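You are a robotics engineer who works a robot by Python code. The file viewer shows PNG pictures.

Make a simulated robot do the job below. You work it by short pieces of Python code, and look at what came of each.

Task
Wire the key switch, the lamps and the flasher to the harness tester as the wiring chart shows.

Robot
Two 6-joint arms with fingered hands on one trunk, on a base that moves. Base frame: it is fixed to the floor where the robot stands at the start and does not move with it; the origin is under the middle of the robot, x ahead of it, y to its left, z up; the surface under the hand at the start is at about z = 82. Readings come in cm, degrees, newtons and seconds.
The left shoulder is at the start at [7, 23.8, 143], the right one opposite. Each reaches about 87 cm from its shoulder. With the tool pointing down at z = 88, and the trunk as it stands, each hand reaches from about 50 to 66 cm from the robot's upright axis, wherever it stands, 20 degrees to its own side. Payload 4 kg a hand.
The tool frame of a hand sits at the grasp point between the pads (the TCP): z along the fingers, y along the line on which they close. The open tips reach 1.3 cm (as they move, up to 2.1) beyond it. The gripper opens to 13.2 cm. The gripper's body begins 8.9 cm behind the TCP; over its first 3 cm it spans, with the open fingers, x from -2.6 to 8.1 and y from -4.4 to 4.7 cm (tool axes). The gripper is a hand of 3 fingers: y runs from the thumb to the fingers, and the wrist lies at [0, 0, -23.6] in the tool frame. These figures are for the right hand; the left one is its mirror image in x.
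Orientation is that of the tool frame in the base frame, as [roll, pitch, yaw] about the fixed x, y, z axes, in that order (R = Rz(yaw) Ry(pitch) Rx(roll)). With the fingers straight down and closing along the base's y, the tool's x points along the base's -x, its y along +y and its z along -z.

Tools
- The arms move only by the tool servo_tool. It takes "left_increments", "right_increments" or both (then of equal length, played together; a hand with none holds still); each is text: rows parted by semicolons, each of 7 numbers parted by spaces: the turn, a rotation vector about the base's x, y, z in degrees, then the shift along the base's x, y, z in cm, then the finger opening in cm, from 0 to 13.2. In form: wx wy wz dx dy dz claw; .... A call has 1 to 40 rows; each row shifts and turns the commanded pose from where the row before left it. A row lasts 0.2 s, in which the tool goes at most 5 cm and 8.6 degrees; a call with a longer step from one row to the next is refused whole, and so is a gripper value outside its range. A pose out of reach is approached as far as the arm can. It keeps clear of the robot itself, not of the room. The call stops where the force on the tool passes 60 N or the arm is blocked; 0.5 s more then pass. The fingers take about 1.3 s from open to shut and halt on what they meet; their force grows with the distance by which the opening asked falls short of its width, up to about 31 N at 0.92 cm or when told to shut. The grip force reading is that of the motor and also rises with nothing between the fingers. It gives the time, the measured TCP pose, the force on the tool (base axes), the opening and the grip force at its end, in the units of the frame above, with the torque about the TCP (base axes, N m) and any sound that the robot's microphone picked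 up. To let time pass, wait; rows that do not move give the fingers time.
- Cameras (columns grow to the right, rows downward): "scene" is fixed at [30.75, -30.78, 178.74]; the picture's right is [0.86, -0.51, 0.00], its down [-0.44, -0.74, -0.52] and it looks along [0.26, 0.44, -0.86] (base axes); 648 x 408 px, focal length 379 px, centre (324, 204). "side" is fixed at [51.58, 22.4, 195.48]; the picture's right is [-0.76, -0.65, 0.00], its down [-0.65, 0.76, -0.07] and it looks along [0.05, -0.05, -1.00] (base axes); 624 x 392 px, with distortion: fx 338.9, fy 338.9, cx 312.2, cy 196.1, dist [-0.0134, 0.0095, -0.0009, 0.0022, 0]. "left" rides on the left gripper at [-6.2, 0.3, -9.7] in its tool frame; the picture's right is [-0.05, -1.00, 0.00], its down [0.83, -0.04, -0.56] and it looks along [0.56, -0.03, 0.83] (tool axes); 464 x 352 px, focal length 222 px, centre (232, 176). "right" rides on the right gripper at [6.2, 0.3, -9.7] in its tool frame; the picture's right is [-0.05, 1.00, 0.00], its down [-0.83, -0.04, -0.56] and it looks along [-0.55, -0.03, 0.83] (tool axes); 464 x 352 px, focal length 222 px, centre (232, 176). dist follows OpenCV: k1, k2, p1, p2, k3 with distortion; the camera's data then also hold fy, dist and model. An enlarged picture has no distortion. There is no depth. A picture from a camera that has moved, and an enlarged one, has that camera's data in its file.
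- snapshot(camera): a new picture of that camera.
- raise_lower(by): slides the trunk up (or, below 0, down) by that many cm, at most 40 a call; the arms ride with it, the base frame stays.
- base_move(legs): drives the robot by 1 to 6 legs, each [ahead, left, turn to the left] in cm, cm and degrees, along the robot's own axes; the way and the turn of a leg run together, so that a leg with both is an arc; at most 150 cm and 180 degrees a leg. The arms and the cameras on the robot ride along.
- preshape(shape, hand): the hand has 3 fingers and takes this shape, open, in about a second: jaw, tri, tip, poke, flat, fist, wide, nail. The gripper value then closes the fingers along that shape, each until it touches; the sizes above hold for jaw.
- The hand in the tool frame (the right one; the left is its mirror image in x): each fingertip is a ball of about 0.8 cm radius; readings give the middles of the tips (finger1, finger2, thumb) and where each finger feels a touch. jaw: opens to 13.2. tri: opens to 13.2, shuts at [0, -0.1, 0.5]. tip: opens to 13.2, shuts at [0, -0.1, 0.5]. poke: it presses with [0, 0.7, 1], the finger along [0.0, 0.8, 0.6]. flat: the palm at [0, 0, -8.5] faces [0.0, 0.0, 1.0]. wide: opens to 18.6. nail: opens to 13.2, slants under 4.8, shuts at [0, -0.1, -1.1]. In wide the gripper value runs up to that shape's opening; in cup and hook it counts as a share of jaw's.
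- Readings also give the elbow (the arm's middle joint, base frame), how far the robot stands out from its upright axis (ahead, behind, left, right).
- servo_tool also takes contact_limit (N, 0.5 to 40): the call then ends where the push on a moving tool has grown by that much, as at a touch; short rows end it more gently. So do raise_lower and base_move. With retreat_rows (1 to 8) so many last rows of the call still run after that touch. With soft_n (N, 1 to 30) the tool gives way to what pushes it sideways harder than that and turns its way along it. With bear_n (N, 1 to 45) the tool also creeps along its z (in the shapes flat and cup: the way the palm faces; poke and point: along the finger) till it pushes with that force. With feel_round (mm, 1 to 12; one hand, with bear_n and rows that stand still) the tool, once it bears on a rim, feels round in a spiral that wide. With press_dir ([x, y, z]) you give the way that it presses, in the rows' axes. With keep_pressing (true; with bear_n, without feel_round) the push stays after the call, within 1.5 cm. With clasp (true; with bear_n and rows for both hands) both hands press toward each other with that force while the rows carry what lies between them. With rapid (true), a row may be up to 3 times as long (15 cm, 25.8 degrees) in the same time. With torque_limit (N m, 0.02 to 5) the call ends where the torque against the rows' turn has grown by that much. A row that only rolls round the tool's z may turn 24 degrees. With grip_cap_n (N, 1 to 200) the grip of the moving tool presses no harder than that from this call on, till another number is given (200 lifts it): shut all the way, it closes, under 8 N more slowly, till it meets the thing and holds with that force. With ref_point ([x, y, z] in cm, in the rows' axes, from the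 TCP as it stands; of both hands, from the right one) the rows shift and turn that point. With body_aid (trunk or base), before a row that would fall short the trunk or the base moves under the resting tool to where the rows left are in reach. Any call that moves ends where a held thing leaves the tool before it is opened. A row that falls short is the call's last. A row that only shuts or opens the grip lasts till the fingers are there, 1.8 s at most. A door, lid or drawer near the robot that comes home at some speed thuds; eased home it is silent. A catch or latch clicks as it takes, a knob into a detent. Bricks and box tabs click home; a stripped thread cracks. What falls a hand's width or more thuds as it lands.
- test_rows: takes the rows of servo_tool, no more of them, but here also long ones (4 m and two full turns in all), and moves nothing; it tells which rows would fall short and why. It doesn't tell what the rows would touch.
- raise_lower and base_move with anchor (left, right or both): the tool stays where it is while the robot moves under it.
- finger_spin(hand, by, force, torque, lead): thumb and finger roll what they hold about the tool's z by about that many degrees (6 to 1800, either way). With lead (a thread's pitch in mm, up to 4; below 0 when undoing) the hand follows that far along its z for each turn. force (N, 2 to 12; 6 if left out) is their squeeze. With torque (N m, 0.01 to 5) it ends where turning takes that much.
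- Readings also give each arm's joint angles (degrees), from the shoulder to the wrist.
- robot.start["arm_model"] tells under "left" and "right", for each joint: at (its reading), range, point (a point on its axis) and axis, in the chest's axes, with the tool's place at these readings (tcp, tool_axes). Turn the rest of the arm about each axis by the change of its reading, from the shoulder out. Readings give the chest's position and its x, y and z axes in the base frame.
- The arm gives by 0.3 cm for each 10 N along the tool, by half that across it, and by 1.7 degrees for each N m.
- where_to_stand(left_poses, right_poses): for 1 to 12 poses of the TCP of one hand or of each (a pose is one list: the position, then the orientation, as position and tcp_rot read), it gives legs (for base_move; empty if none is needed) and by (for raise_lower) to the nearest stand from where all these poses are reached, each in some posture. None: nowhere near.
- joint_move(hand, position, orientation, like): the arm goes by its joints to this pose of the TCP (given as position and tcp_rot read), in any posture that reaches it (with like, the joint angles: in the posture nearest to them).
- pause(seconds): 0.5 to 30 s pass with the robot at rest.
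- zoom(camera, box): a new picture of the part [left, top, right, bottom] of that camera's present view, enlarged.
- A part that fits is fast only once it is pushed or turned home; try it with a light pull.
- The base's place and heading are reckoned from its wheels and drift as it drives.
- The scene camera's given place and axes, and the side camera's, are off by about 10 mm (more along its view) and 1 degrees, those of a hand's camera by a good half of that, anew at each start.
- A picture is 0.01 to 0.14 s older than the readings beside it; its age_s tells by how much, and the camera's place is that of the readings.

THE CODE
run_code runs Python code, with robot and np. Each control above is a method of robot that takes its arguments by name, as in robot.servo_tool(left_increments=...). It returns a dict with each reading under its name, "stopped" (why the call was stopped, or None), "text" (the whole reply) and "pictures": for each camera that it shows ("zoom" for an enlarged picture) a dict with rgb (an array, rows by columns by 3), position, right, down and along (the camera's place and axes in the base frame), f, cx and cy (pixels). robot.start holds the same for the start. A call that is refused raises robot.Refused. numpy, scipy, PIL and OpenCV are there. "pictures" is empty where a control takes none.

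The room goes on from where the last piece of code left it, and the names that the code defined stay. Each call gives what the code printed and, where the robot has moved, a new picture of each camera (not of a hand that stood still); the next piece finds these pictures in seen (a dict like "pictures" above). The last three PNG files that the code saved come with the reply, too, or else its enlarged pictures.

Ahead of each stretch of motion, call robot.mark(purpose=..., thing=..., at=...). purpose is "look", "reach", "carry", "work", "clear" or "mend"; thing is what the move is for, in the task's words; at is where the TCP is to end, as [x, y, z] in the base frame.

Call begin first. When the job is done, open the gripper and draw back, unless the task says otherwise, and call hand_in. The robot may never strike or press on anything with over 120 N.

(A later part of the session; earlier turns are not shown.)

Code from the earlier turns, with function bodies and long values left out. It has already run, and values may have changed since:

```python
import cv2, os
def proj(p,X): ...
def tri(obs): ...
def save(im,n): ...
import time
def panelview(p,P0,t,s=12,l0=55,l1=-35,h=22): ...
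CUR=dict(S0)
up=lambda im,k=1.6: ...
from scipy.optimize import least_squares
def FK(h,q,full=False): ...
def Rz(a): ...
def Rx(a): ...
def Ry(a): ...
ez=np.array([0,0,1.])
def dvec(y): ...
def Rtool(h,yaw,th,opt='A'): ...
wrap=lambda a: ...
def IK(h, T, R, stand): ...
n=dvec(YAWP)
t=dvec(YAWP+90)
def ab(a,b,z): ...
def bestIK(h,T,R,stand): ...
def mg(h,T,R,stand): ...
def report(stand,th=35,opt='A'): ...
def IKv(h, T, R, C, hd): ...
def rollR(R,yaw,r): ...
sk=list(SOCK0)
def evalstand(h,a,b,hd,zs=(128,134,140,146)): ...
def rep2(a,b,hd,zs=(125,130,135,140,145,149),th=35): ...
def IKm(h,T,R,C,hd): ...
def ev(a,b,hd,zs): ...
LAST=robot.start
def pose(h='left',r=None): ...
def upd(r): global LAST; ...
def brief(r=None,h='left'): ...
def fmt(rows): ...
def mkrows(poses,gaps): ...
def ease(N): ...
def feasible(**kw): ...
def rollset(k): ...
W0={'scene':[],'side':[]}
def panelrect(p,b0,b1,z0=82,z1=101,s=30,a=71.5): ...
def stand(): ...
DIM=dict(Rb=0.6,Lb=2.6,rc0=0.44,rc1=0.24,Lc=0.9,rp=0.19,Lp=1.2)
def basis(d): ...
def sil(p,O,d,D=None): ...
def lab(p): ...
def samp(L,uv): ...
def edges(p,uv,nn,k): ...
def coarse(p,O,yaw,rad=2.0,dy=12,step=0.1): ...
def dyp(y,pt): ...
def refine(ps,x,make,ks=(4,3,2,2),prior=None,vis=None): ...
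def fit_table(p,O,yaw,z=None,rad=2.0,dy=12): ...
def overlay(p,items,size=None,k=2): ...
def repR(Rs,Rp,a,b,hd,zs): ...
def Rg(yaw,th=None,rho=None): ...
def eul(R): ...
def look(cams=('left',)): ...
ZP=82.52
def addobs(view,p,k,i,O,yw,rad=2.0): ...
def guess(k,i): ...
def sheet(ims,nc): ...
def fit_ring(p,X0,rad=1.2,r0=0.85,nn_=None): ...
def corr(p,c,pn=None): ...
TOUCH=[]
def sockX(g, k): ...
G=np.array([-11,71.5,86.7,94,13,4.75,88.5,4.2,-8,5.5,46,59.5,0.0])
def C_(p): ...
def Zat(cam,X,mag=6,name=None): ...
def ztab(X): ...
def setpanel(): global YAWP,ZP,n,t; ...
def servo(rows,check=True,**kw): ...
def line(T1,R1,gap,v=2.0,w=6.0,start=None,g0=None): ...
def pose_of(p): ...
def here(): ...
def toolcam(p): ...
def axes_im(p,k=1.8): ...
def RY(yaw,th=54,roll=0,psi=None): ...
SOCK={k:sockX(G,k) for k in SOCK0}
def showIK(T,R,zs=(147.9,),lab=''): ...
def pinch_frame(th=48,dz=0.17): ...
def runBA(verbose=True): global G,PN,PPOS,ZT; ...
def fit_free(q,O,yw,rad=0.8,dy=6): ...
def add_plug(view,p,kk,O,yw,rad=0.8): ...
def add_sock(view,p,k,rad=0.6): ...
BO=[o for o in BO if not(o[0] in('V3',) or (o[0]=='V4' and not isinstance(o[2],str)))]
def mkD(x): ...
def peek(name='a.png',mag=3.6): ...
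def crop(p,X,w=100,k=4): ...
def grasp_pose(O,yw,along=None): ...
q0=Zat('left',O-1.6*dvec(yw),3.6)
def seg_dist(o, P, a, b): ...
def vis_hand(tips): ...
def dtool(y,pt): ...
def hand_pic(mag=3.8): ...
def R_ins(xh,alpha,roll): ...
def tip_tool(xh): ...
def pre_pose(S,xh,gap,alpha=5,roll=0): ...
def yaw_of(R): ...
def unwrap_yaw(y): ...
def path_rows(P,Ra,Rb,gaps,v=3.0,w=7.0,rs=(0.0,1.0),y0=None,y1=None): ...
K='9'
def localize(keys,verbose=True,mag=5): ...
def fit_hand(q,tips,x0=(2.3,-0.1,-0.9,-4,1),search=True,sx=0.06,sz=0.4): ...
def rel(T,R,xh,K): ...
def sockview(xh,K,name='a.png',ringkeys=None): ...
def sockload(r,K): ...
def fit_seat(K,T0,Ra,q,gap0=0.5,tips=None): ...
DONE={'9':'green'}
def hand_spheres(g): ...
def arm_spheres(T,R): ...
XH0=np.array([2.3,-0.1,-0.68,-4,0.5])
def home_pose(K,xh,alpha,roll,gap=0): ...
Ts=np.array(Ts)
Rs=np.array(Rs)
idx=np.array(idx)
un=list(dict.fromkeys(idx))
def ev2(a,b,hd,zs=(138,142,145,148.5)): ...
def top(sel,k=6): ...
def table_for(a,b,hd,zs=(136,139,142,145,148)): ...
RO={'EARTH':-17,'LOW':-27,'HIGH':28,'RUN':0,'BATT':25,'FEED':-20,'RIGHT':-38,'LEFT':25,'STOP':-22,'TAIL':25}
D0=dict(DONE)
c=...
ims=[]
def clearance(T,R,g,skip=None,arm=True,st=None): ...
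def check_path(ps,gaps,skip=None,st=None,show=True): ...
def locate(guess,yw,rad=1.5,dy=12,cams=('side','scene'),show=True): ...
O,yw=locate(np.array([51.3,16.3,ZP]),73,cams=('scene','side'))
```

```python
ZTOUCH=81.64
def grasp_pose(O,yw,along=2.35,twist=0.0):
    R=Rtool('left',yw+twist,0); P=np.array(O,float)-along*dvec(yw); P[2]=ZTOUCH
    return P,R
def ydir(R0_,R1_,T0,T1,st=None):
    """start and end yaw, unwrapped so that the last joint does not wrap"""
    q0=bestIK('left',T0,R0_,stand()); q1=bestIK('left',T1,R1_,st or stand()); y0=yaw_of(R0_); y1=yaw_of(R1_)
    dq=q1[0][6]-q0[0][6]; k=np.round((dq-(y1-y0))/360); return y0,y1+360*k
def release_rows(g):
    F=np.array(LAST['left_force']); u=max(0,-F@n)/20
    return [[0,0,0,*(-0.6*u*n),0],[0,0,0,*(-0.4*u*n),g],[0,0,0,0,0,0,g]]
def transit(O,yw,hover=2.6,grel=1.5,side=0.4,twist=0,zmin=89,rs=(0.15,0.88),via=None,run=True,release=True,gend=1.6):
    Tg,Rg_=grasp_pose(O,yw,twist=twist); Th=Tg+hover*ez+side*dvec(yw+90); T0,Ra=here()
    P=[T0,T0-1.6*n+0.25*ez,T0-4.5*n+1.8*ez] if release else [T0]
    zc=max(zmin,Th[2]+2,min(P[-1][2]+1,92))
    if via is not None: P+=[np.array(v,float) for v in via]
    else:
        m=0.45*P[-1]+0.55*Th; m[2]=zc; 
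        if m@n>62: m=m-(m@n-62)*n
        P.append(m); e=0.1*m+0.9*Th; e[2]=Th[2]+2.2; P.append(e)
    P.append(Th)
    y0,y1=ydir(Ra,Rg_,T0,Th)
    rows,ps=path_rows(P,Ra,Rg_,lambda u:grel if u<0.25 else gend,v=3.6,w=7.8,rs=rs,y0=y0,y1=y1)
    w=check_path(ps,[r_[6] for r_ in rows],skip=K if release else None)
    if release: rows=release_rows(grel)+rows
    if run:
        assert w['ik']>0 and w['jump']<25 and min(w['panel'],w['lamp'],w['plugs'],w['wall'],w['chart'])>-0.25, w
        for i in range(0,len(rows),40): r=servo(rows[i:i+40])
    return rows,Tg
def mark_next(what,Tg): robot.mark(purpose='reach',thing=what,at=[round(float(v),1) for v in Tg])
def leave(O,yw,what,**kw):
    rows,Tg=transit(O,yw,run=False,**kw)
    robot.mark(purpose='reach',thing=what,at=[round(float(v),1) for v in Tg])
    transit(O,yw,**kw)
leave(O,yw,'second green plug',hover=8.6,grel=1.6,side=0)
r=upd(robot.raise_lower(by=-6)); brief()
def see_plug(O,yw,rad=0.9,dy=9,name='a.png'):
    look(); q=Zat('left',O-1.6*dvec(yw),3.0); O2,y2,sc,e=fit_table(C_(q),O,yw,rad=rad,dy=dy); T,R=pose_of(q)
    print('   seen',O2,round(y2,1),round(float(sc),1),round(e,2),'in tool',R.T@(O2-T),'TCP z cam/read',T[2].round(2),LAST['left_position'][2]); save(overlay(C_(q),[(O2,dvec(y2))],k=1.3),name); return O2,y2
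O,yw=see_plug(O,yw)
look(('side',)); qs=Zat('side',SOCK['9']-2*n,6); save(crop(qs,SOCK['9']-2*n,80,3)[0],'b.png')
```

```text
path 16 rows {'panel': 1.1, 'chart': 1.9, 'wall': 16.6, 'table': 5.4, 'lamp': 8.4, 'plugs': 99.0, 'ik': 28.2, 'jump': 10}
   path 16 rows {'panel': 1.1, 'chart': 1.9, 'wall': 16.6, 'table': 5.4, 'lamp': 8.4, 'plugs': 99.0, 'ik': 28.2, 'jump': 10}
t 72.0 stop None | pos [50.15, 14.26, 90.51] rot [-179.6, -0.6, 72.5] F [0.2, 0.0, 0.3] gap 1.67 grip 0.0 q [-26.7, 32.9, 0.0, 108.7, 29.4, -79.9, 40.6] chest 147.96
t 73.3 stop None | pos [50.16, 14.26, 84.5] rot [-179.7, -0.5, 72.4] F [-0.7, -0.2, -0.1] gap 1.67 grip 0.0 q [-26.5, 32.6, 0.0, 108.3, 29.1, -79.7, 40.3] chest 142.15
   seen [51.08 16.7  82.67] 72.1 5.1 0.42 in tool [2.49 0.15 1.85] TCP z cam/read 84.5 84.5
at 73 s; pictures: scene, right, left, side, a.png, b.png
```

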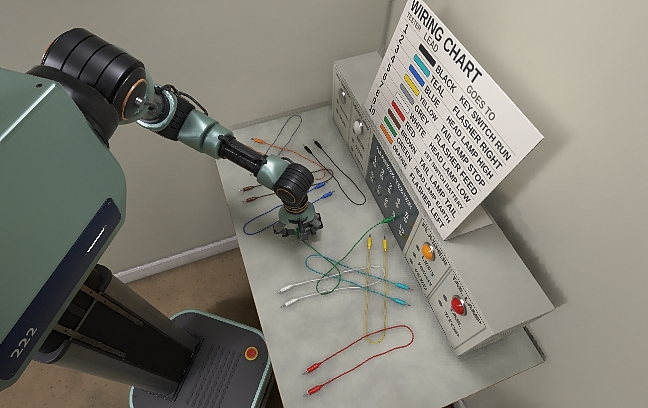

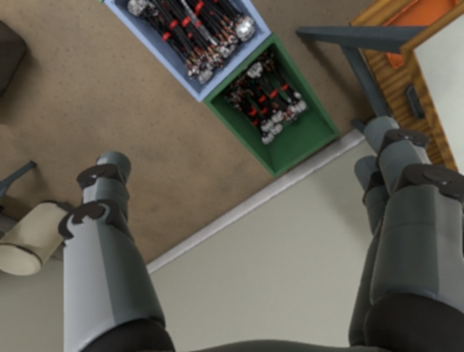

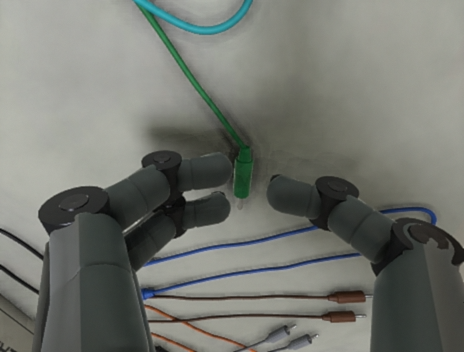

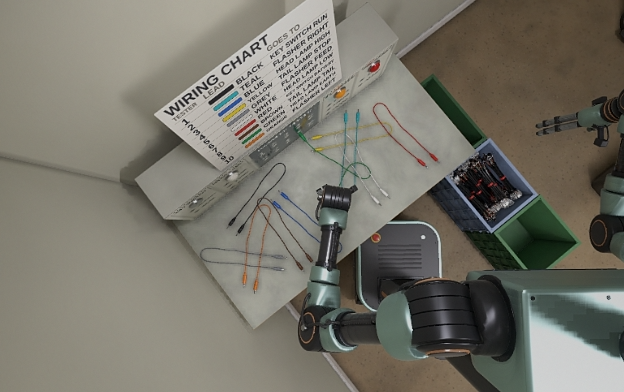

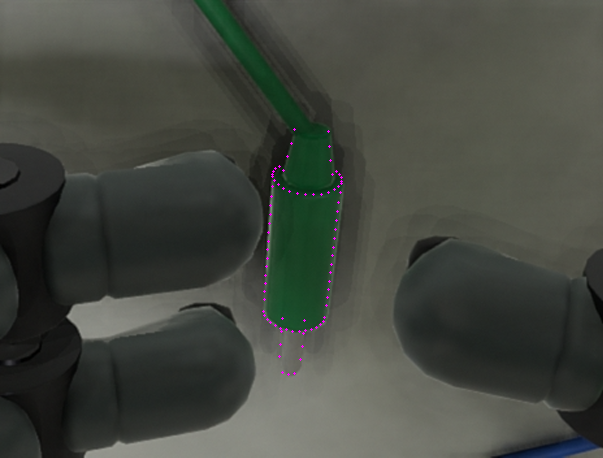

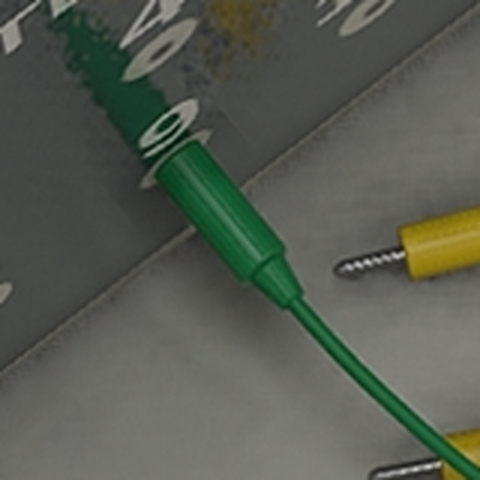

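```python
TOUCH[:]=[np.array([46.2,15,81.92]),np.array([46.2,15,81.92]),np.array([50.9,13,81.97])]
BO=[o for o in BO if not(o[2]==('green',0,'b'))]
runBA()
O,yw=see_plug(O,yw)
def descend(O,yw,zend=0.15,side=0.0,twist=0,g=1.6,along=2.35):
    Tg,Rg_=grasp_pose(O,yw,along,twist); l=dvec(yw+90); T0,Ra=here()
    T0[2]=0.5*(T0[2]+LAST['left_position'][2]); h0=T0[2]-Tg[2]
    ps=[(T0,Ra),(Tg+(T0-Tg)*[.3,.3,0]+[0,0,0.7*h0]+0.6*side*l,Rg_),(Tg+[0,0,1.1]+side*l,Rg_),(Tg+[0,0,.62]+0.85*side*l,Rg_),(Tg+[0,0,zend+.12]+0.25*side*l,Rg_),(Tg+[0,0,zend],Rg_)]
    return mkrows(ps,[g]*5),Tg
rows,Tg=descend(O,yw)
r=servo(rows)
r=servo([[0,0,0,0,0,0,1.6]]*3,bear_n=3); print(r.get('left_touch'), 'cam z',here()[0][2])
O,yw=see_plug(O,yw,rad=0.4,dy=3)
```

```text
cost 11.3 294
CAL {'left': array([ 0.54,  0.03,  0.42, -0.8 , -0.25, -0.03]), 'scene': array([ 0.68,  0.03, -0.43,  0.31,  0.12,  2.27]), 'side': array([ 0.56, -0.08, -0.74,  0.34,  0.88, -0.79])}
sd hand [0.09 0.15 0.17 0.05 0.06 0.08]
G [-10.27  71.52  87.93  94.95  12.1    4.62  89.43   4.01  -8.36   4.69  44.8   57.84  -0.  ] sd [0.21 0.08 0.05 0.06 0.22 0.01]
table 81.96613356055182 [0.03 0.01] 0.0486820995587098
PN {'V1': array([ 0.01,  0.01, -0.05,  0.04,  0.01,  0.01]), 'V2': array([-0.03,  0.01,  0.02, -0.03, -0.01, -0.02]), 'V4': array([ 0.  , -0.02,  0.01, -0.  , -0.  ,  0.  ]), 'V5': array([ 0.01,  0.02, -0.01, -0.01, -0.  , -0.07])}
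worst [('side', ('grey', 0), array([ 0.3, -1.4])), ('V2', ('grey', 0), array([0.4, 0.8])), ('scene', ('teal', 0), array([-0.6,  0.1])), ('V1', '7', array([ 0.5, -0.4])), ('side', ('teal', 0), array([-0.2, -0.6])), ('side', ('grey', 1), array([-0.1, -0.6]))]
tips etc [array([-1.13, -0.05]), array([0.26, 1.08]), array([0.44, 1.04]), [np.float64(0.5408972326909733)], [np.float64(0.5408972326909733)], [np.float64(-0.06669752132264506)]]
   seen [51.07 16.75 82.49] 72.3 5.1 0.57 in tool [2.54 0.13 2.03] TCP z cam/read 84.5 84.5
t 74.4 stop None | pos [50.33, 14.41, 81.74] rot [-180.0, -0.1, 72.3] F [0.3, -1.1, -0.2] gap 1.67 grip 0.1 q [-25.4, 29.6, 0.0, 102.8, 27.5, -75.8, 36.9] chest 142.15
t 75.2 stop None | pos [50.37, 14.45, 81.71] rot [180.0, -0.1, 72.2] F [0.4, 1.2, 3.2] gap 1.73 grip 0.0 q [-25.3, 29.5, 0.0, 102.6, 27.3, -75.6, 36.7] chest 142.17
    ['left_touch: [[-1.2, 1.6, -0.28], [1.14, 1.61, -0.32], [-0.02, -1.74, -0.29]]']
[[-1.2, 1.6, -0.28], [1.14, 1.61, -0.32], [-0.02, -1.74, -0.29]] cam z 81.59919367843673
   seen [51.03 16.75 82.49] 72.0 5.5 0.42 in tool [ 2.32 -0.05 -0.89] TCP z cam/read 81.6 81.71
at 75 s; pictures: scene, left, side, a.png
```

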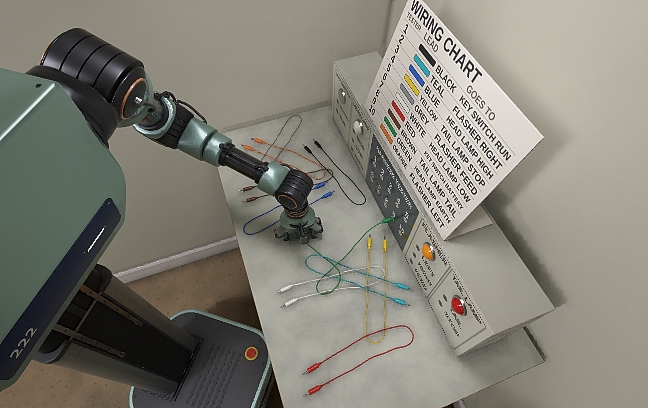

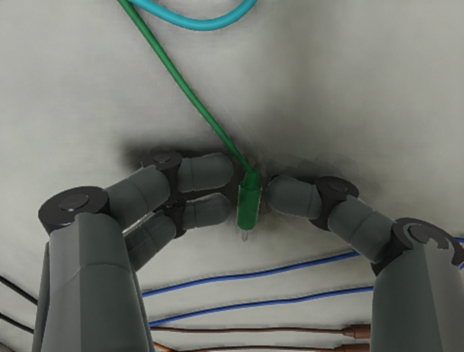

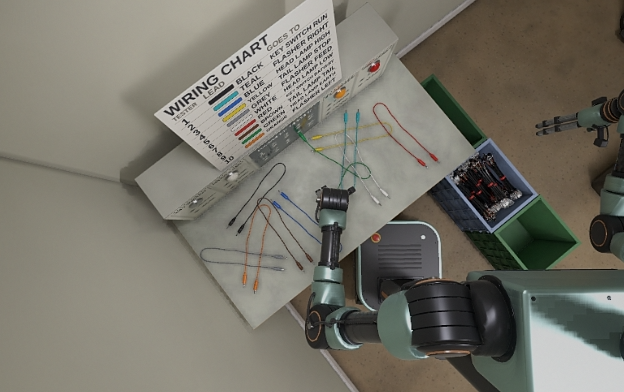

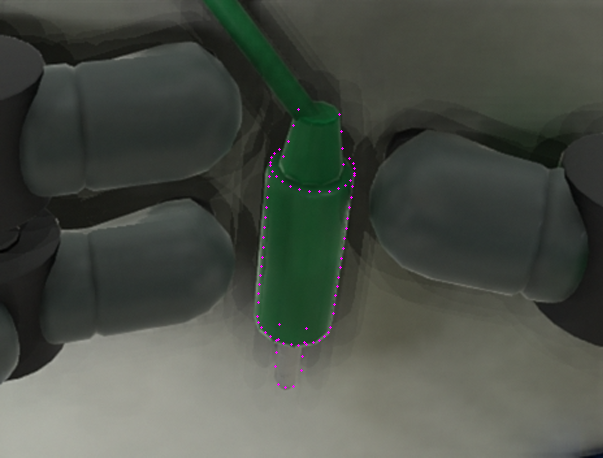

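```python
r=servo([[0,0,0,0,0,0.28,1.6],[0,0,0,0,0,0,0],[0,0,0,0,0,0,0]],grip_cap_n=28); print(r['left_fingertips'], r.get('left_touch'))
qa=hand_pic(); xa,e,ia=fit_hand(qa,LAST['left_fingertips'],(2.37,-0.1,-0.6,-4,0),sx=0.3,sz=0.04); print(xa,e)
robot.mark(purpose='carry',thing='green lead plug to HEAD LAMP EARTH',at=home_pose('EARTH',XH0,6,-12)[0].tolist())
r=servo([[0,0,0,0,0,0.5,0]]+[[0,0,0,0,0,0.8,0]]*3); print(r['left_fingertips'], r.get('left_touch'))
qb=hand_pic(); xb,e,ib=fit_hand(qb,LAST['left_fingertips'],xa,sx=0.03); print(xb,e)
save(np.hstack([ia,ib]),'a.png')
```

```text
t 76.5 stop None | pos [50.36, 14.35, 81.79] rot [179.9, 0.1, 72.4] F [-0.4, 0.4, 1.3] gap 0.46 grip 5.0 q [-25.5, 29.8, 0.0, 103.1, 27.5, -75.9, 37.0] chest 142.16
    ['left_touch: [[-1.01, 0.15, -0.83], [1.13, 0.17, -0.81], [0.08, -0.6, -0.93]]']
[[-1.14, 0.82, -1.14], [1.19, 0.89, -1.13], [-0.05, -1.18, -1.2]] [[-1.01, 0.15, -0.83], [1.13, 0.17, -0.81], [0.08, -0.6, -0.93]]
[ 2.12 -0.25 -0.9  -5.38  0.94] 0.07794056325948355
t 77.8 stop None | pos [50.23, 14.37, 84.78] rot [179.9, 0.0, 72.3] F [-1.3, -0.3, 0.3] gap 0.4 grip 8.1 q [-27.3, 33.9, 0.0, 108.9, 30.3, -78.7, 41.0] chest 142.28
    ['left_touch: [[-0.9, 0.37, -0.71], [1.09, 0.27, -0.87], [0.25, -0.59, -0.83]]']
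[[-1.14, 0.82, -1.14], [1.19, 0.89, -1.13], [-0.05, -1.18, -1.2]] [[-0.9, 0.37, -0.71], [1.09, 0.27, -0.87], [0.25, -0.59, -0.83]]
[ 2.12 -0.28 -0.94 -8.46 -3.48] 0.08798722187353798
at 78 s; pictures: scene, left, side, a.png
```

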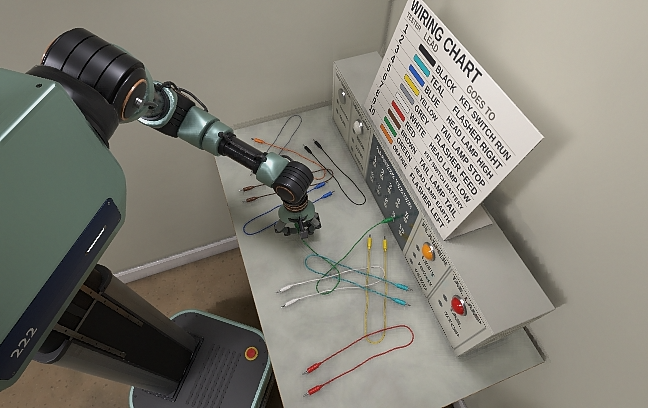

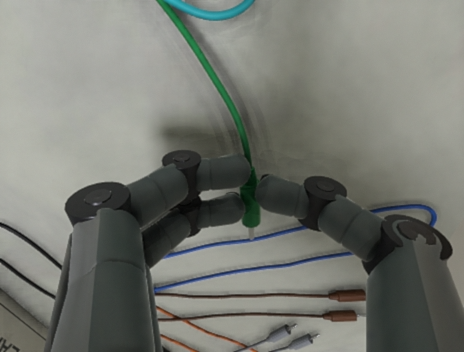

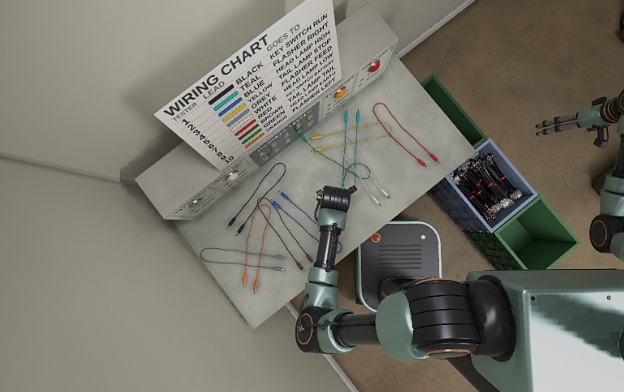

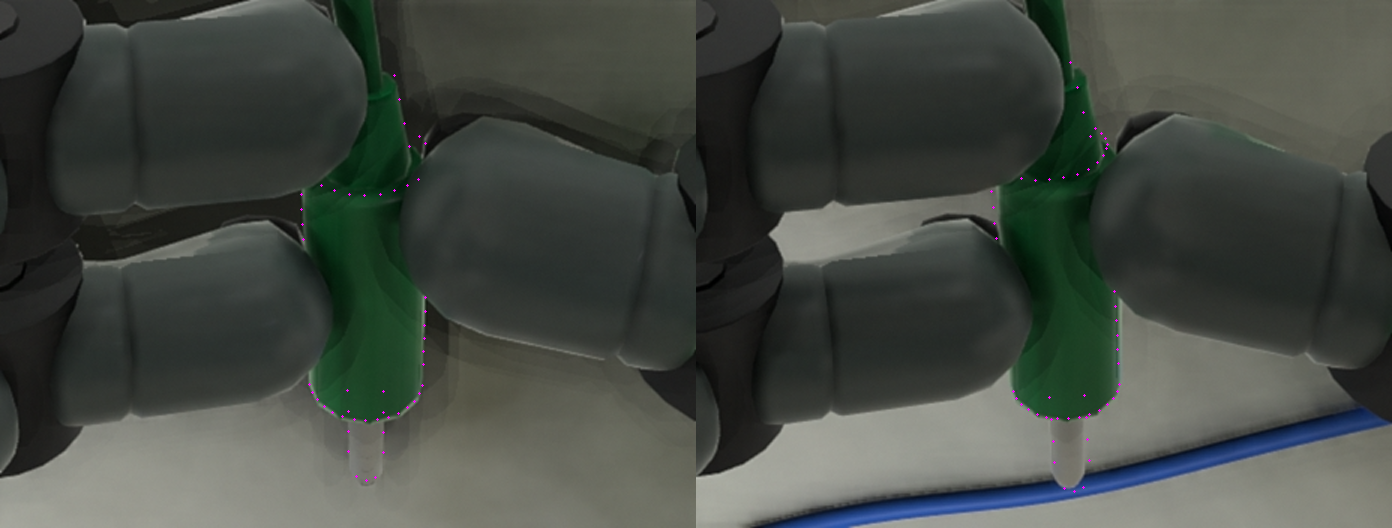

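```python
def sil2(p,O,d,D):
    uv,nn,ID,P=sil(p,O,d,D)
    C=np.array(p['position'],float); v=C-O; w=v-(v@d)*d; e1=w/np.linalg.norm(w); e2=np.cross(d,e1)
    Q=[];Tn=[];I=[]
    for a in np.linspace(-1.1,1.1,7):
        u=e1*np.cos(a)+e2*np.sin(a); Q.append(O-d*(D['Lb']+D['Lc'])+u*D['rc1']); Tn.append(np.cross(d,u)); I.append(7)
    c=O+d*(D['Lp']-D['rp']); vv=(C-c)/np.linalg.norm(C-c); f=d-(d@vv)*vv; f/=np.linalg.norm(f); g=np.cross(vv,f)
    for a in (-0.9,-0.3,0.3,0.9):
        u=f*np.cos(a)+g*np.sin(a); Q.append(c+u*D['rp']); Tn.append(np.cross(vv,u)); I.append(6)
    for s in (0.65,0.85,1.0):
        for sg in (1,-1): Q.append(O+d*s+sg*e2*D['rp']); Tn.append(d); I.append(2)
    Q=np.array(Q); u2=proj(p,Q); tt=proj(p,Q+0.01*np.array(Tn))-u2; n2=np.stack([tt[:,1],-tt[:,0]],1); n2/=np.linalg.norm(n2,axis=1)[:,None]
    uv,nn,ID,P=np.vstack([uv,u2]),np.vstack([nn,n2]),np.r_[ID,I],np.vstack([P,Q])
    keep=~((ID==2)&((P-O)@d<0.6))&(ID!=5)
    return uv[keep],nn[keep],ID[keep],P[keep]
def irls(p,x,mk,vis,prior,ks=(5,4,3,2,2)):
    x=np.array(x,float); sc=p['f']/12/70
    for k in ks:
        uv,nn,ID,P=sil2(p,*mk(x)); e,w=edges(p,uv,nn,k*sc); w=np.sqrt(w)*vis(p,P,ID)*np.where(ID==4,0.6,1)
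        wr=np.ones(len(w))
        for it in range(3):
            s=least_squares(lambda x:np.r_[((sil2(p,*mk(x))[0]-e)*nn).sum(1)*w*wr/(1.0*sc),prior(x)],x,method='lm'); x=s.x
            res=((sil2(p,*mk(x))[0]-e)*nn).sum(1)/sc; wr=1/np.sqrt(1+(res/0.8)**2)
    good=(w**2/(1+(res/0.7)**2)); return x,good.sum(),{int(i):round(float(np.average(res[ID==i],weights=good[ID==i]+1e-6)),1) for i in set(ID)}
def draw(p,mk,x,vis,k=1.5):
    im=up(p['rgb'],k).copy(); uv,nn,ID,P=sil2(p,*mk(x)); w=vis(p,P,ID)
    for (u,v),ww in zip(uv,w):
        if ww: cv2.circle(im,(int(round((u+.5)*k-.5)),int(round((v+.5)*k-.5))),1,(255,0,255),-1)
    return im
DH=dict(DIM,rp=0.175,Rb=0.52)
p=toolcam(q0); vis=vis_hand([[-1.21,1.59,-1.1],[1.22,1.58,-1.15],[0.07,-1.72,-1.2]]); kk=['Rb','Lb','Lc','Lp','rp']
mk=lambda x:(np.array([x[0],x[1],-0.82]),dtool(x[2],0),{**DH,**dict(zip(kk,x[3:]))})
x0=np.array([2.5,0,-0.5]+[DH[k] for k in kk]); x,g,rs=irls(p,x0,mk,vis,lambda x:(x[3:]-x0[3:])/0.1); print(x.round(3).tolist(),g,rs)
save(draw(p,mk,x,vis),'a.png'); DH.update(dict(zip(kk,x[3:])))
def fit_hand(q,tips,zt=-0.58,x0=(2.35,-0.15,-4.5,0),sz=0.04,pp=(0,4),wide=True,hidepin=False):
    p=toolcam(q); v0=vis_hand(tips); vis=(lambda p,P,ID:v0(p,P,ID)*(ID!=6)*(ID!=2)) if hidepin else v0; L=lab(p)
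    def mk(x):
        d=dtool(x[2],x[3]); return np.array([x[0],x[1],x[4]+x[0]*np.tan(np.radians(x[3]))]),d,DH
    cand=[]; e=0.035*p['f']/12; rx=0.5 if wide else 0.15
    G3=np.array([[a,b,0] for a in np.arange(-rx,rx+.01,.03) for b in np.arange(-.3,.31,.03)])
    for y in x0[2]+np.array([-6,-4,-2,0,2,4,6]):
        for pt in x0[3]+np.array([-4,-2,0,2,4]):
            x=np.array([x0[0],x0[1],y,pt,zt]); uv,nn,ID,P=sil2(p,*mk(x)); w=vis(p,P,ID)>0; U=proj(p,P[w][None]+G3[:,None])
            sc=np.sqrt(np.linalg.norm(samp(L,U+e*nn[w])-samp(L,U-e*nn[w]),axis=-1)).mean(1); i=sc.argmax()
            cand.append((sc[i],x+np.r_[G3[i,:2],0,0,0]))
    cand.sort(key=lambda c:-c[0]); out=[irls(p,c[1],mk,vis,lambda x:[(x[4]-zt)/sz*2,(x[3]-pp[0])/pp[1]*2],ks=(3,2,2)) for c in cand[:3]]
    x,g,rs=max(out,key=lambda o:o[1]); O_,d_,_=mk(x)
    return np.r_[O_,x[2],x[3]],(round(g),rs),draw(p,mk,x,vis)
xa,e,ia=fit_hand(qa,[[-1.14,0.82,-1.14],[1.19,0.89,-1.13],[-0.05,-1.18,-1.2]],zt=-0.62); print(xa,e)
xb,e,ib=fit_hand(qb,LAST['left_fingertips'],zt=-0.58); print(xb,e)
save(np.hstack([ia,ib]),'b.png')
```

```text
[2.406, -0.042, -0.595, 0.555, 2.636, 0.799, 1.463, 0.149] 51.4388034981217 {0: 0.0, 1: -0.0, 2: 0.0, 3: 0.1, 4: -0.1, 6: 0.0, 7: -0.1}
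[ 2.44 -0.29 -0.6  -4.65  0.4 ] (27, {0: -0.0, 1: 0.0, 2: 0.6, 3: 0.1, 4: 0.3, 6: 0.2, 7: -0.2})
[ 2.35 -0.3  -0.66 -7.46 -1.97] (29, {0: 0.1, 1: 0.0, 2: -0.2, 3: 0.0, 4: 0.2, 6: -0.0, 7: 0.1})
at 78 s; pictures: a.png, b.png
```

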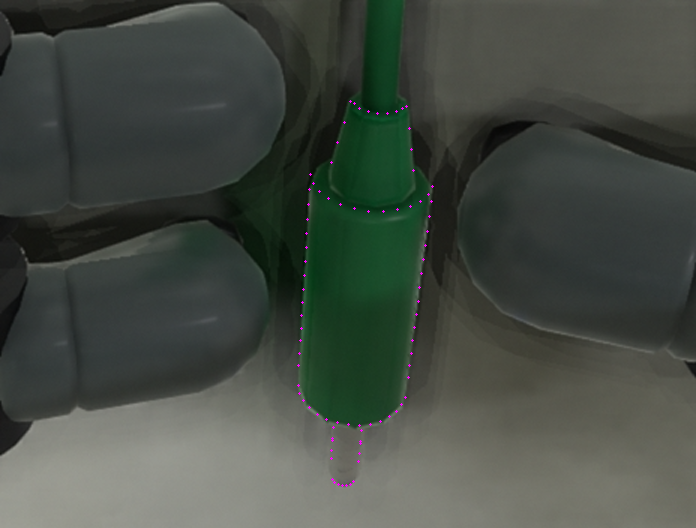

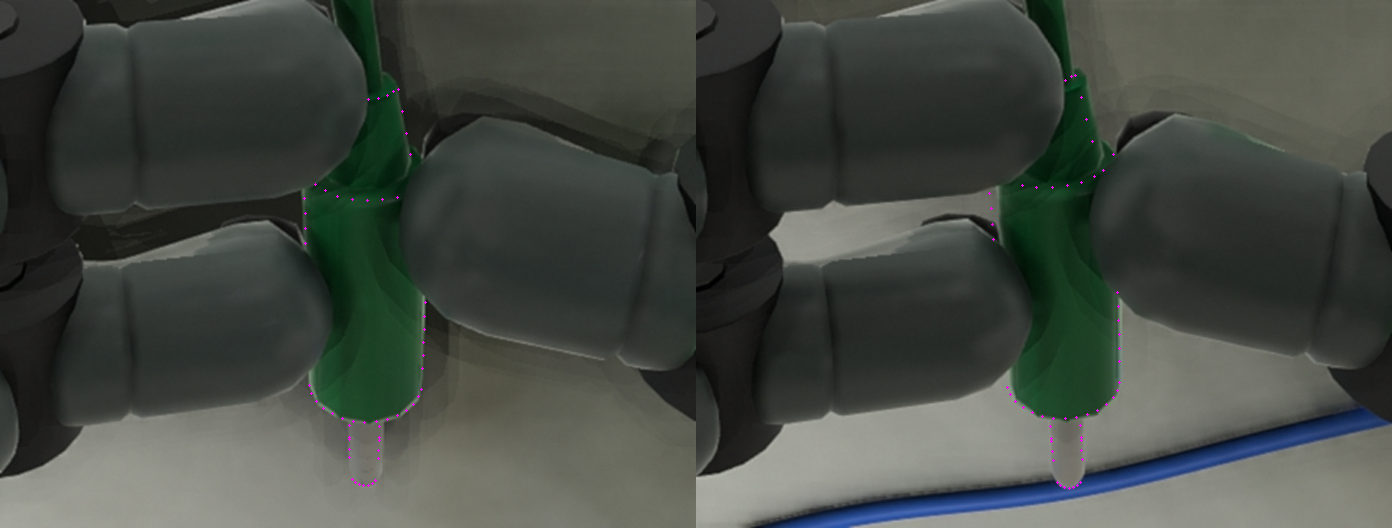

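```python
p=toolcam(q0); vis=vis_hand([[-1.21,1.59,-1.1],[1.22,1.58,-1.15],[0.07,-1.72,-1.2]]); kk=['Lb','Lc','Lp']
DH=dict(DIM,rp=0.17,Rb=0.525)
mk=lambda x:(np.array([x[0],x[1],-0.82]),dtool(x[2],0),{**DH,**dict(zip(kk,x[3:]))})
x0=np.array([2.45,0,-0.5,2.65,0.8,1.4]); x,g,rs=irls(p,x0,mk,vis,lambda x:(x[3:]-x0[3:])/0.1); print(x.round(3).tolist(),g,rs); DH.update(dict(zip(kk,x[3:])))
def fit_hand(q,tips,xf=2.37,zt=-0.6,sx=0.06,sz=0.06,yw=(-5,1.0),pp=(0,2.0),rx=0.4):
    p=toolcam(q); vis=vis_hand(tips); L=lab(p)
    def mk(x):
        d=dtool(x[2],x[3]); return np.array([x[0],x[1],x[4]+x[0]*np.tan(np.radians(x[3]))]),d,DH
    cand=[]; e=0.035*p['f']/12
    G3=np.array([[a,b,0] for a in np.arange(-rx,rx+.01,.03) for b in np.arange(-.4,.41,.03)])
    for y in yw[0]+np.array([-3,-1.5,0,1.5,3]):
        for pt in pp[0]+np.array([-3,0,3]):
            x=np.array([xf,-0.2,y,pt,zt]); uv,nn,ID,P=sil2(p,*mk(x)); w=vis(p,P,ID)>0; U=proj(p,P[w][None]+G3[:,None])
            sc=np.sqrt(np.linalg.norm(samp(L,U+e*nn[w])-samp(L,U-e*nn[w]),axis=-1)).mean(1); i=sc.argmax()
            cand.append((sc[i]-0.01*abs(y-yw[0]),x+np.r_[G3[i,:2],0,0,0]))
    cand.sort(key=lambda c:-c[0])
    pr=lambda x:3*np.array([(x[0]-xf)/sx,(x[4]-zt)/sz,(x[3]-pp[0])/pp[1],(x[2]-yw[0])/yw[1]])
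    out=[irls(p,c[1],mk,vis,pr,ks=(3,2,2)) for c in cand[:3]]
    x,g,rs=max(out,key=lambda o:o[1]-0.05*(pr(o[0])**2).sum()); O_,d_,_=mk(x)
    return np.r_[O_,x[2],x[3]],(round(g),rs),draw(p,mk,x,vis)
def tip_tool(xh): return np.array(xh[:3])+DH['Lp']*dtool(xh[3],xh[4])
xh,e,ib=fit_hand(qb,LAST['left_fingertips']); print(xh,e)
def carry(K_,xh,roll,alpha=5.5,gap=1.2,via=None,rs=(0.05,0.8),pre=None,run=True,zmin=88.5):
    Tp,Rp=pre_pose(SOCK[K_],xh,gap,alpha,roll); T0,Ra=here()
    if pre is not None: T0=T0+np.sum(np.array(pre)[:,3:6],0)
    A=Tp-7.5*n; A[2]=max(A[2]+1.2,zmin-1); B=Tp-2.6*n+0.25*(A[2]-Tp[2])*ez
    s=T0+(A-T0)*0.08; s[2]=T0[2]+2.0; P=[T0,s]
    if via is not None: P+=[np.array(v,float) for v in via]
    elif np.linalg.norm((A-T0)[:2])>12:
        m=0.5*(T0+A); m[2]=max(zmin+1,0.5*(s[2]+A[2])+1); 
        if m@n>59: m=m-(m@n-59)*n
        P.append(m)
    P+=[A,B,Tp]; y0,y1=ydir(Ra,Rp,T0,Tp)
    rows,ps=path_rows(P,Ra,Rp,0,v=3.2,w=7.5,rs=rs,y0=y0,y1=y1); w=check_path(ps,[0.4]*len(rows))
    if run:
        assert w['ik']>0 and w['jump']<25 and min(w['panel'],w['lamp'],w['plugs'],w['wall'],w['chart'])>-0.1, w
        rows=(pre or [])+rows
        for i in range(0,len(rows),40):
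            r=servo(rows[i:i+40])
            if r['stopped']: break
        print('  ',r['left_fingertips'], r.get('left_touch'))
    return rows
def near_keys(K_,k=7): return sorted([s for s in SOCK if s not in DONE],key=lambda s:np.linalg.norm(SOCK[s]-SOCK[K_]))[:k]
def aim(K_,xf=2.37,zt=-0.6,**kw):
    T0,Ra,cr,nr=localize(near_keys(K_)); T,R=pose_of(CUR['left']); q=Zat('left',T+R@np.array([1.35,0,-0.7]),3.3)
    xh,e,im=fit_hand(q,LAST['left_fingertips'],xf,zt,**kw); p=toolcam(q)
    cv2.drawMarker(im,tuple((proj(p,Ra.T@(SOCK[K_]-T0))*1.5).round().astype(int)),(0,255,255),cv2.MARKER_CROSS,14,1)
    print('   in hand',xh,e,'tip rel',rel(T0,Ra,xh,K_)); save(im[:,130:570],'a.png'); return T0,Ra,xh
K='EARTH'; ROLL=-12
carry(K,xh,ROLL); T0,Ra,xh=aim(K)
```

```text
[2.449, -0.022, -0.661, 2.651, 0.799, 1.409] 40.03360642894383 {0: 0.2, 1: -0.3, 2: -0.0, 3: -0.1, 4: -0.0, 6: 0.1, 7: -0.1}
[ 2.38 -0.31 -0.67 -6.08 -1.54] (29, {0: 0.1, 1: 0.4, 2: -0.0, 3: 0.1, 4: 0.1, 6: 0.2, 7: 1.1})
   path 18 rows {'panel': 2.7, 'chart': 3.2, 'wall': 9.3, 'table': 2.4, 'lamp': 2.9, 'plugs': 14.8, 'ik': -99.0, 'jump': 19}
Traceback (most recent call last):
  File "code74", line 51, in <module>
    carry(K,xh,ROLL); T0,Ra,xh=aim(K)
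    ~~~~~^^^^^^^^^^^
  File "code74", line 37, in carry
    assert w['ik']>0 and w['jump']<25 and min(w['panel'],w['lamp'],w['plugs'],w['wall'],w['chart'])>-0.1, w
           ^^^^^^^^^^^^^^^^^^^^^^^^^^^^^^^^^^^^^^^^^^^^^^^^^^^^^^^^^^^^^^^^^^^^^^^^^^^^^^^^^^^^^^^^^^^^^
AssertionError: {'panel': 2.7, 'chart': 3.2, 'wall': 9.3, 'table': 2.4, 'lamp': 2.9, 'plugs': 14.8, 'ik': -99.0, 'jump': 19}
at 78 s; pictures: none, as the robot has not moved
```

```python
Tp,Rp=pre_pose(SOCK[K],xh,1.2,5.5,ROLL)
for zc in (142.3,144,146):
    st=stand(); st[2]=zc
    for back,dz,db,ro in ((0,0,0,-12),(-2.6,0,0,-12),(2.6,.3,0,-12),(5,1,0,-12),(7.5,2,0,-12),(5,1,-3,-6),(7.5,2,-7,-3)):
        T_,R_=pre_pose(SOCK[K],xh,1.2+back,5.5,ro); s=bestIK('left',T_+dz*ez+db*t,R_,st); print(zc,back,db,None if s is None else s[0][[0,1,3,4,5,6]].round(),end=' | ')
    print()
```

```text
142.3 0 0 [ -10.   56.   49.   84.  -55. -104.] | 142.3 -2.6 0 [   2.   53.   37.   78.  -60. -111.] | 142.3 2.6 0 [-22.  59.  59.  90. -50. -99.] | 142.3 5 0 [-33.  64.  67.  96. -44. -96.] | 142.3 7.5 0 [-46.  72.  75. 106. -34. -94.] | 142.3 5 -3 [-31.  63.  75.  77. -47. -77.] | 142.3 7.5 -7 [-35.  64.  88.  64. -48. -60.] | 
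144 0 0 [  -6.   53.   43.   82.  -56. -108.] | 144 -2.6 0 [   9.   50.   28.   75.  -59. -116.] | 144 2.6 0 [ -17.   56.   54.   87.  -51. -102.] | 144 5 0 [-28.  60.  63.  92. -46. -98.] | 144 7.5 0 [-39.  66.  72.  98. -38. -94.] | 144 5 -3 [-26.  58.  72.  73. -48. -80.] | 144 7.5 -7 [-31.  59.  85.  61. -51. -63.] | 
146 0 0 [   1.   49.   34.   79.  -56. -114.] | 146 -2.6 0 None | 146 2.6 0 [ -12.   52.   48.   84.  -52. -107.] | 146 5 0 [ -22.   55.   58.   88.  -48. -101.] | 146 7.5 0 [-33.  60.  67.  93. -42. -96.] | 146 5 -3 [-22.  54.  67.  70. -49. -84.] | 146 7.5 -7 [-27.  54.  81.  58. -52. -67.] |
at 78 s; pictures: none, as the robot has not moved
```

```python
def path_score(ps,g,skip=None):
    cs=[clearance(T,R,g,skip) for T,R in ps[1::2]]
    ik=min(c['ik'] for c in cs); cl=min(min(c[k] for k in('panel','lamp','plugs','wall','chart')) for c in cs[1:-1]) if len(cs)>2 else 1
    return min(ik,14)+4*min(cl,1.5)-0.5*len(ps)-100*(ik<2)-100*(cl<0)
def carry(K_,xh,roll,alpha=5.5,gap=1.2,pre=None,run=True,zmin=86.5,start=None):
    Tp,Rp=pre_pose(SOCK[K_],xh,gap,alpha,roll); T0,Ra=start or here()
    if pre is not None: T0=T0+np.sum(np.array(pre)[:,3:6],0)
    y0,y1=ydir(Ra,Rp,T0,Tp); best=None; db=np.clip((T0-Tp)@t,-20,20)
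    for back in (7,5):
      for da in (0,5,9,-5):
        for zc in (zmin+2.5,zmin):
          for rs in ((0.03,0.8),(0.03,0.6),(0.2,0.88)):
            A=Tp-back*n+0.2*db*t; A[2]=max(Tp[2]+0.6,zmin-0.5) if Tp[2]<90 else Tp[2]-0.3; B=Tp-2.2*n+0.02*db*t+0.25*(A[2]-Tp[2])*ez
            s=T0+(A-T0)*0.08; s[2]=max(T0[2]+1.0,min(zc-0.5,T0[2]+2.5)); P=[T0,s]
            if np.linalg.norm((A-T0)[:2])>10:
                m=0.5*(T0+A)+da*n; m[2]=max(zc,0.5*(s[2]+A[2])+0.5)
                if m@n>62.5: m=m-(m@n-62.5)*n
                P.append(m)
            elif da: continue
            P+=[A,B,Tp]; rows,ps=path_rows(P,Ra,Rp,0,v=3.2,w=7.5,rs=rs,y0=y0,y1=y1); sc=path_score(ps,0.4)+0.4*(zc>zmin)+0.3*(back>6)-0.05*abs(da)
            if best is None or sc>best[0]: best=(sc,rows,ps,(back,da,zc,rs))
    sc,rows,ps,par=best; print('   plan',par); w=check_path(ps,[0.4]*len(rows))
    if run:
        assert w['ik']>0 and w['jump']<25 and min(w['panel'],w['lamp'],w['plugs'],w['wall'],w['chart'])>-0.1, w
        rows=(pre or [])+rows
        for i in range(0,len(rows),40):
            r=servo(rows[i:i+40])
            if r['stopped']: break
        print('  ',r['left_fingertips'], r.get('left_touch'))
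    return rows
t0=time.time(); carry(K,xh,ROLL); T0,Ra,xh=aim(K); print(time.time()-t0)
```

```text
plan (7, 0, 86.5, (0.03, 0.8))
   path 17 rows {'panel': 2.7, 'chart': 3.2, 'wall': 9.2, 'table': 2.4, 'lamp': 2.9, 'plugs': 14.2, 'ik': 14.4, 'jump': 19}
t 82.4 stop None | pos [73.47, 31.97, 84.51] rot [168.5, -6.6, -15.2] F [-0.7, 0.7, -0.1] gap 0.02 grip 27.5 q [-14.1, 57.3, 0.0, 52.4, 86.7, -54.2, -102.7] chest 142.22
    ['left_touch: [[-0.83, 0.2, -0.36], [0.97, 0.4, -0.61], [0.29, -0.54, -0.57]]']
   [[-1.14, 0.64, -1.05], [1.19, 0.9, -1.02], [-0.01, -1.1, -1.16]] [[-0.83, 0.2, -0.36], [0.97, 0.4, -0.61], [0.29, -0.54, -0.57]]
rings ['EARTH', 'LOW', '6'] corr [ 0.11 -0.01  0.    0.01  0.21 -0.04] res 0.3
   in hand [ 2.39 -0.15 -0.7  -3.51 -1.67] (24, {0: -0.5, 1: -1.0, 2: 0.3, 3: -0.1, 4: -0.2, 6: 0.3, 7: -0.0}) tip rel [-1.16 -0.02  0.1 ]
47.64644169807434
at 84 s; pictures: scene, left, side, a.png
```

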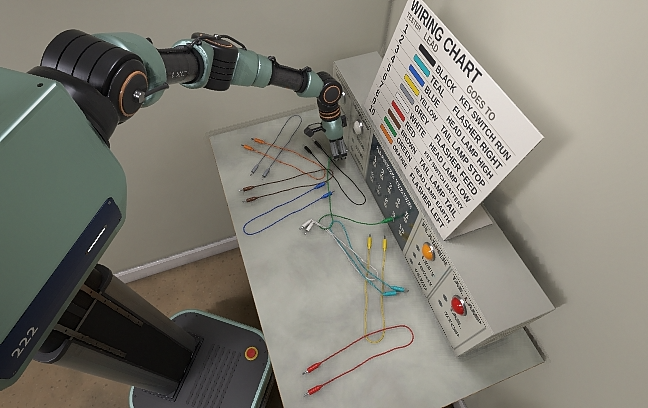

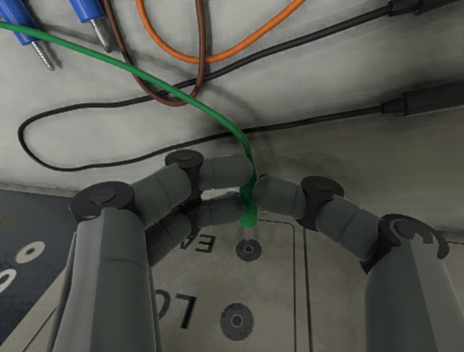

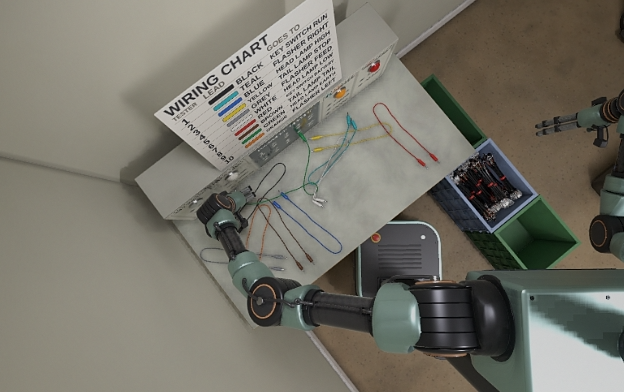

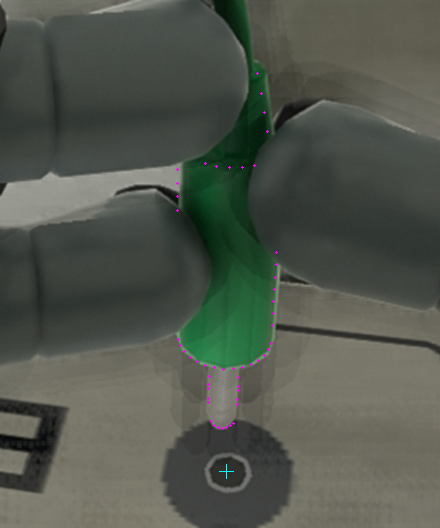

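```python
import inspect, time
def centre_rel(T,R,xh,K_):
    c=np.array(xh[:3])-xh[0]*dtool(xh[3],xh[4]); d=T+R@c-SOCK[K_]; return np.array([d@n,d@t,d[2]])
def ntz(v): return v[0]*n+v[1]*t+v[2]*ez
def insert(K_,T0,Ra,xh,what,sag=0.12,F=18):
    r0=rel(T0,Ra,xh,K_); c0=centre_rel(T0,Ra,xh,K_); P0=pose()[0]
    d1=np.array([-0.3-r0[0],-r0[1],-r0[2]]); lat=np.array([0,-c0[1]-d1[1],-c0[2]-d1[2]+sag])
    print('   tip',r0.round(2),'centre',c0.round(2),'lateral after entry',lat.round(2))
    robot.mark(purpose='work',thing=what,at=[round(float(v),1) for v in T0+ntz(d1+lat)+1.7*n])
    rows=[[0,0,0,*ntz(d1),0],[0,0,0,*(0.38*n),0],[0,0,0,*ntz([0.37,0,0]+0.35*lat),0]]
    r=servo(rows,contact_limit=5); sockload(r,K_); d=pose()[0]-P0; dep=r0[0]+d@n; print('   depth',round(dep,2),'moved t,z',(d@t).round(2),d[2].round(2))
    if dep<0.2: print('   NOT IN THE HOLE'); return False
    rows=[[0,0,0,*ntz(lat*f),0] for f in (0.3,0.25,0.1,0)]
    r=servo(rows,bear_n=F,press_dir=n.tolist()); sockload(r,K_); d=pose()[0]-P0; print('   depth',round(r0[0]+d@n,2),'moved t,z',(d@t).round(2),d[2].round(2))
    return 'snap' in r['text']
ok=insert(K,T0,Ra,xh,'green lead, plug into HEAD EARTH'); print(ok); print(LAST['text'])
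```

```text
tip [-1.16 -0.02  0.1 ] centre [-4.93  0.05 -0.38] lateral after entry [ 0.   -0.07  0.6 ]
t 86.2 stop None | pos [74.9, 31.84, 84.58] rot [168.5, -6.4, -15.1] F [-2.2, 0.4, -1.6] gap 0.02 grip 27.8 q [-7.5, 55.6, 0.0, 46.5, 83.5, -57.3, -105.6] chest 142.21
    ['left_touch: [[-0.75, 0.25, -0.41], [0.85, 0.29, -0.49], [0.28, -0.61, -0.62]]']
   load n,t,z [-2.2  0.  -1.6]  moment at socket n,t,z [-0.04 -0.03 -0.  ]
   depth 0.27 moved t,z 0.13 0.07
t 87.4 stop None | pos [75.45, 31.72, 84.96] rot [168.4, -6.2, -14.9] F [-12.9, 2.7, -1.1] gap 0.02 grip 27.7 q [-3.8, 54.9, 0.0, 43.3, 81.5, -59.2, -106.9] chest 142.16
    ['left_touch: [[-0.83, 0.31, -0.51], [0.93, 0.34, -0.41], [0.31, -0.58, -0.53]]']
   load n,t,z [-13.2   0.4  -1.1]  moment at socket n,t,z [0.02 0.05 0.04]
   depth 0.83 moved t,z 0.11 0.45
False
clock: 87.4
left_position: [75.45, 31.72, 84.96]
left_tcp_rot: [168.4, -6.2, -14.9]
left_force: [-12.9, 2.7, -1.1]
left_torque: [0.02, 0.02, 0.07]
left_finger_gap: 0.02
left_gripper_force: 27.7
left_shape: nail
left_fingertips: [[-1.14, 0.64, -1.05], [1.24, 0.83, -0.94], [-0.07, -1.11, -1.08]]
left_touch: [[-0.83, 0.31, -0.51], [0.93, 0.34, -0.41], [0.31, -0.58, -0.53]]
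left_joint angles: [-3.8, 54.9, 0.0, 43.3, 81.5, -59.2, -106.9]
left_elbow: [46.67, 37.03, 123.77]
right_position: [13.08, -47.17, 98.22]
right_tcp_rot: [179.9, -0.1, 132.0]
right_force: [-0.3, -0.4, -0.1]
right_torque: [0.0, 0.01, -0.02]
right_finger_gap: 13.2
right_gripper_force: 0.1
right_shape: jaw
right_fingertips: [[1.2, 7.41, 0.48], [-1.26, 7.44, 0.54], [-0.03, -7.49, 0.36]]
right_joint angles: [15.9, 13.7, 0.0, 95.7, 14.1, -111.4, -88.6]
right_elbow: [-7.34, -24.52, 113.05]
left joints allow a turn about the tool's z of: [60.0, -280.0]
trunk travel left (down, up): [-86.8, 7.2]
robot x, y, heading: [3.86, 9.76, -47.8]
stands out: [52.7, 26.7, 76.0, 39.9]
chest position: [3.72, 9.92, 142.16]
chest axes: [[0.669, -0.7433, -0.0003], [0.7433, 0.669, 0.0], [0.0002, -0.0002, 1.0]]
at 87 s; pictures: scene, left, side
```

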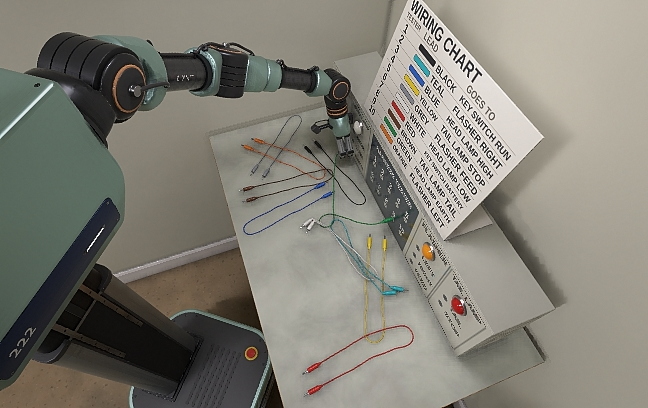

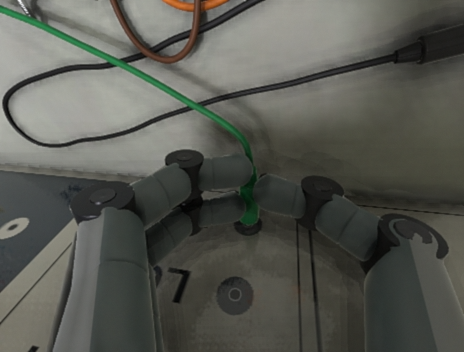

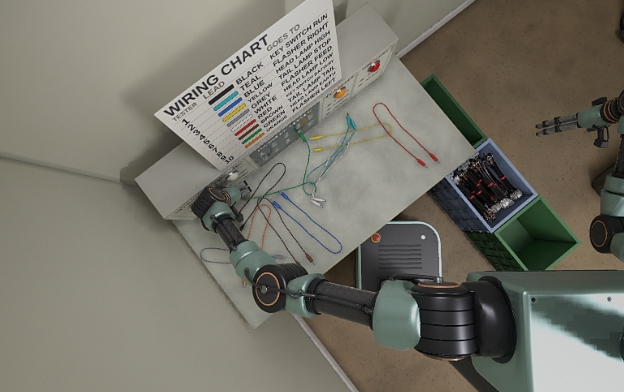

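```python
P1=pose()[0]
r=servo([[0,0,0,0,0,0,0]]*4,bear_n=19,press_dir=n.tolist()); sockload(r,K); d=pose()[0]-P1; print(d@n,d@t,d[2]); print([l for l in r['text'].split('\n') if 'heard' in l or 'sound' in l])
```

```text
t 88.5 stop None | pos [75.91, 31.49, 84.87] rot [168.4, -6.2, -14.9] F [-14.8, 4.2, -1.8] gap 0.02 grip 27.5 q [-1.1, 54.2, 0.0, 40.9, 80.1, -60.0, -108.1] chest 142.15
    ['left_touch: [[-0.82, 0.29, -0.52], [0.91, 0.3, -0.44], [0.24, -0.6, -0.46]]', 'heard: snap']
   load n,t,z [-15.3   1.5  -1.8]  moment at socket n,t,z [0.02 0.1  0.01]
0.49364821645037654 -0.14426170106912162 -0.0899999999999892
['heard: snap']
at 89 s; pictures: scene, left, side
```

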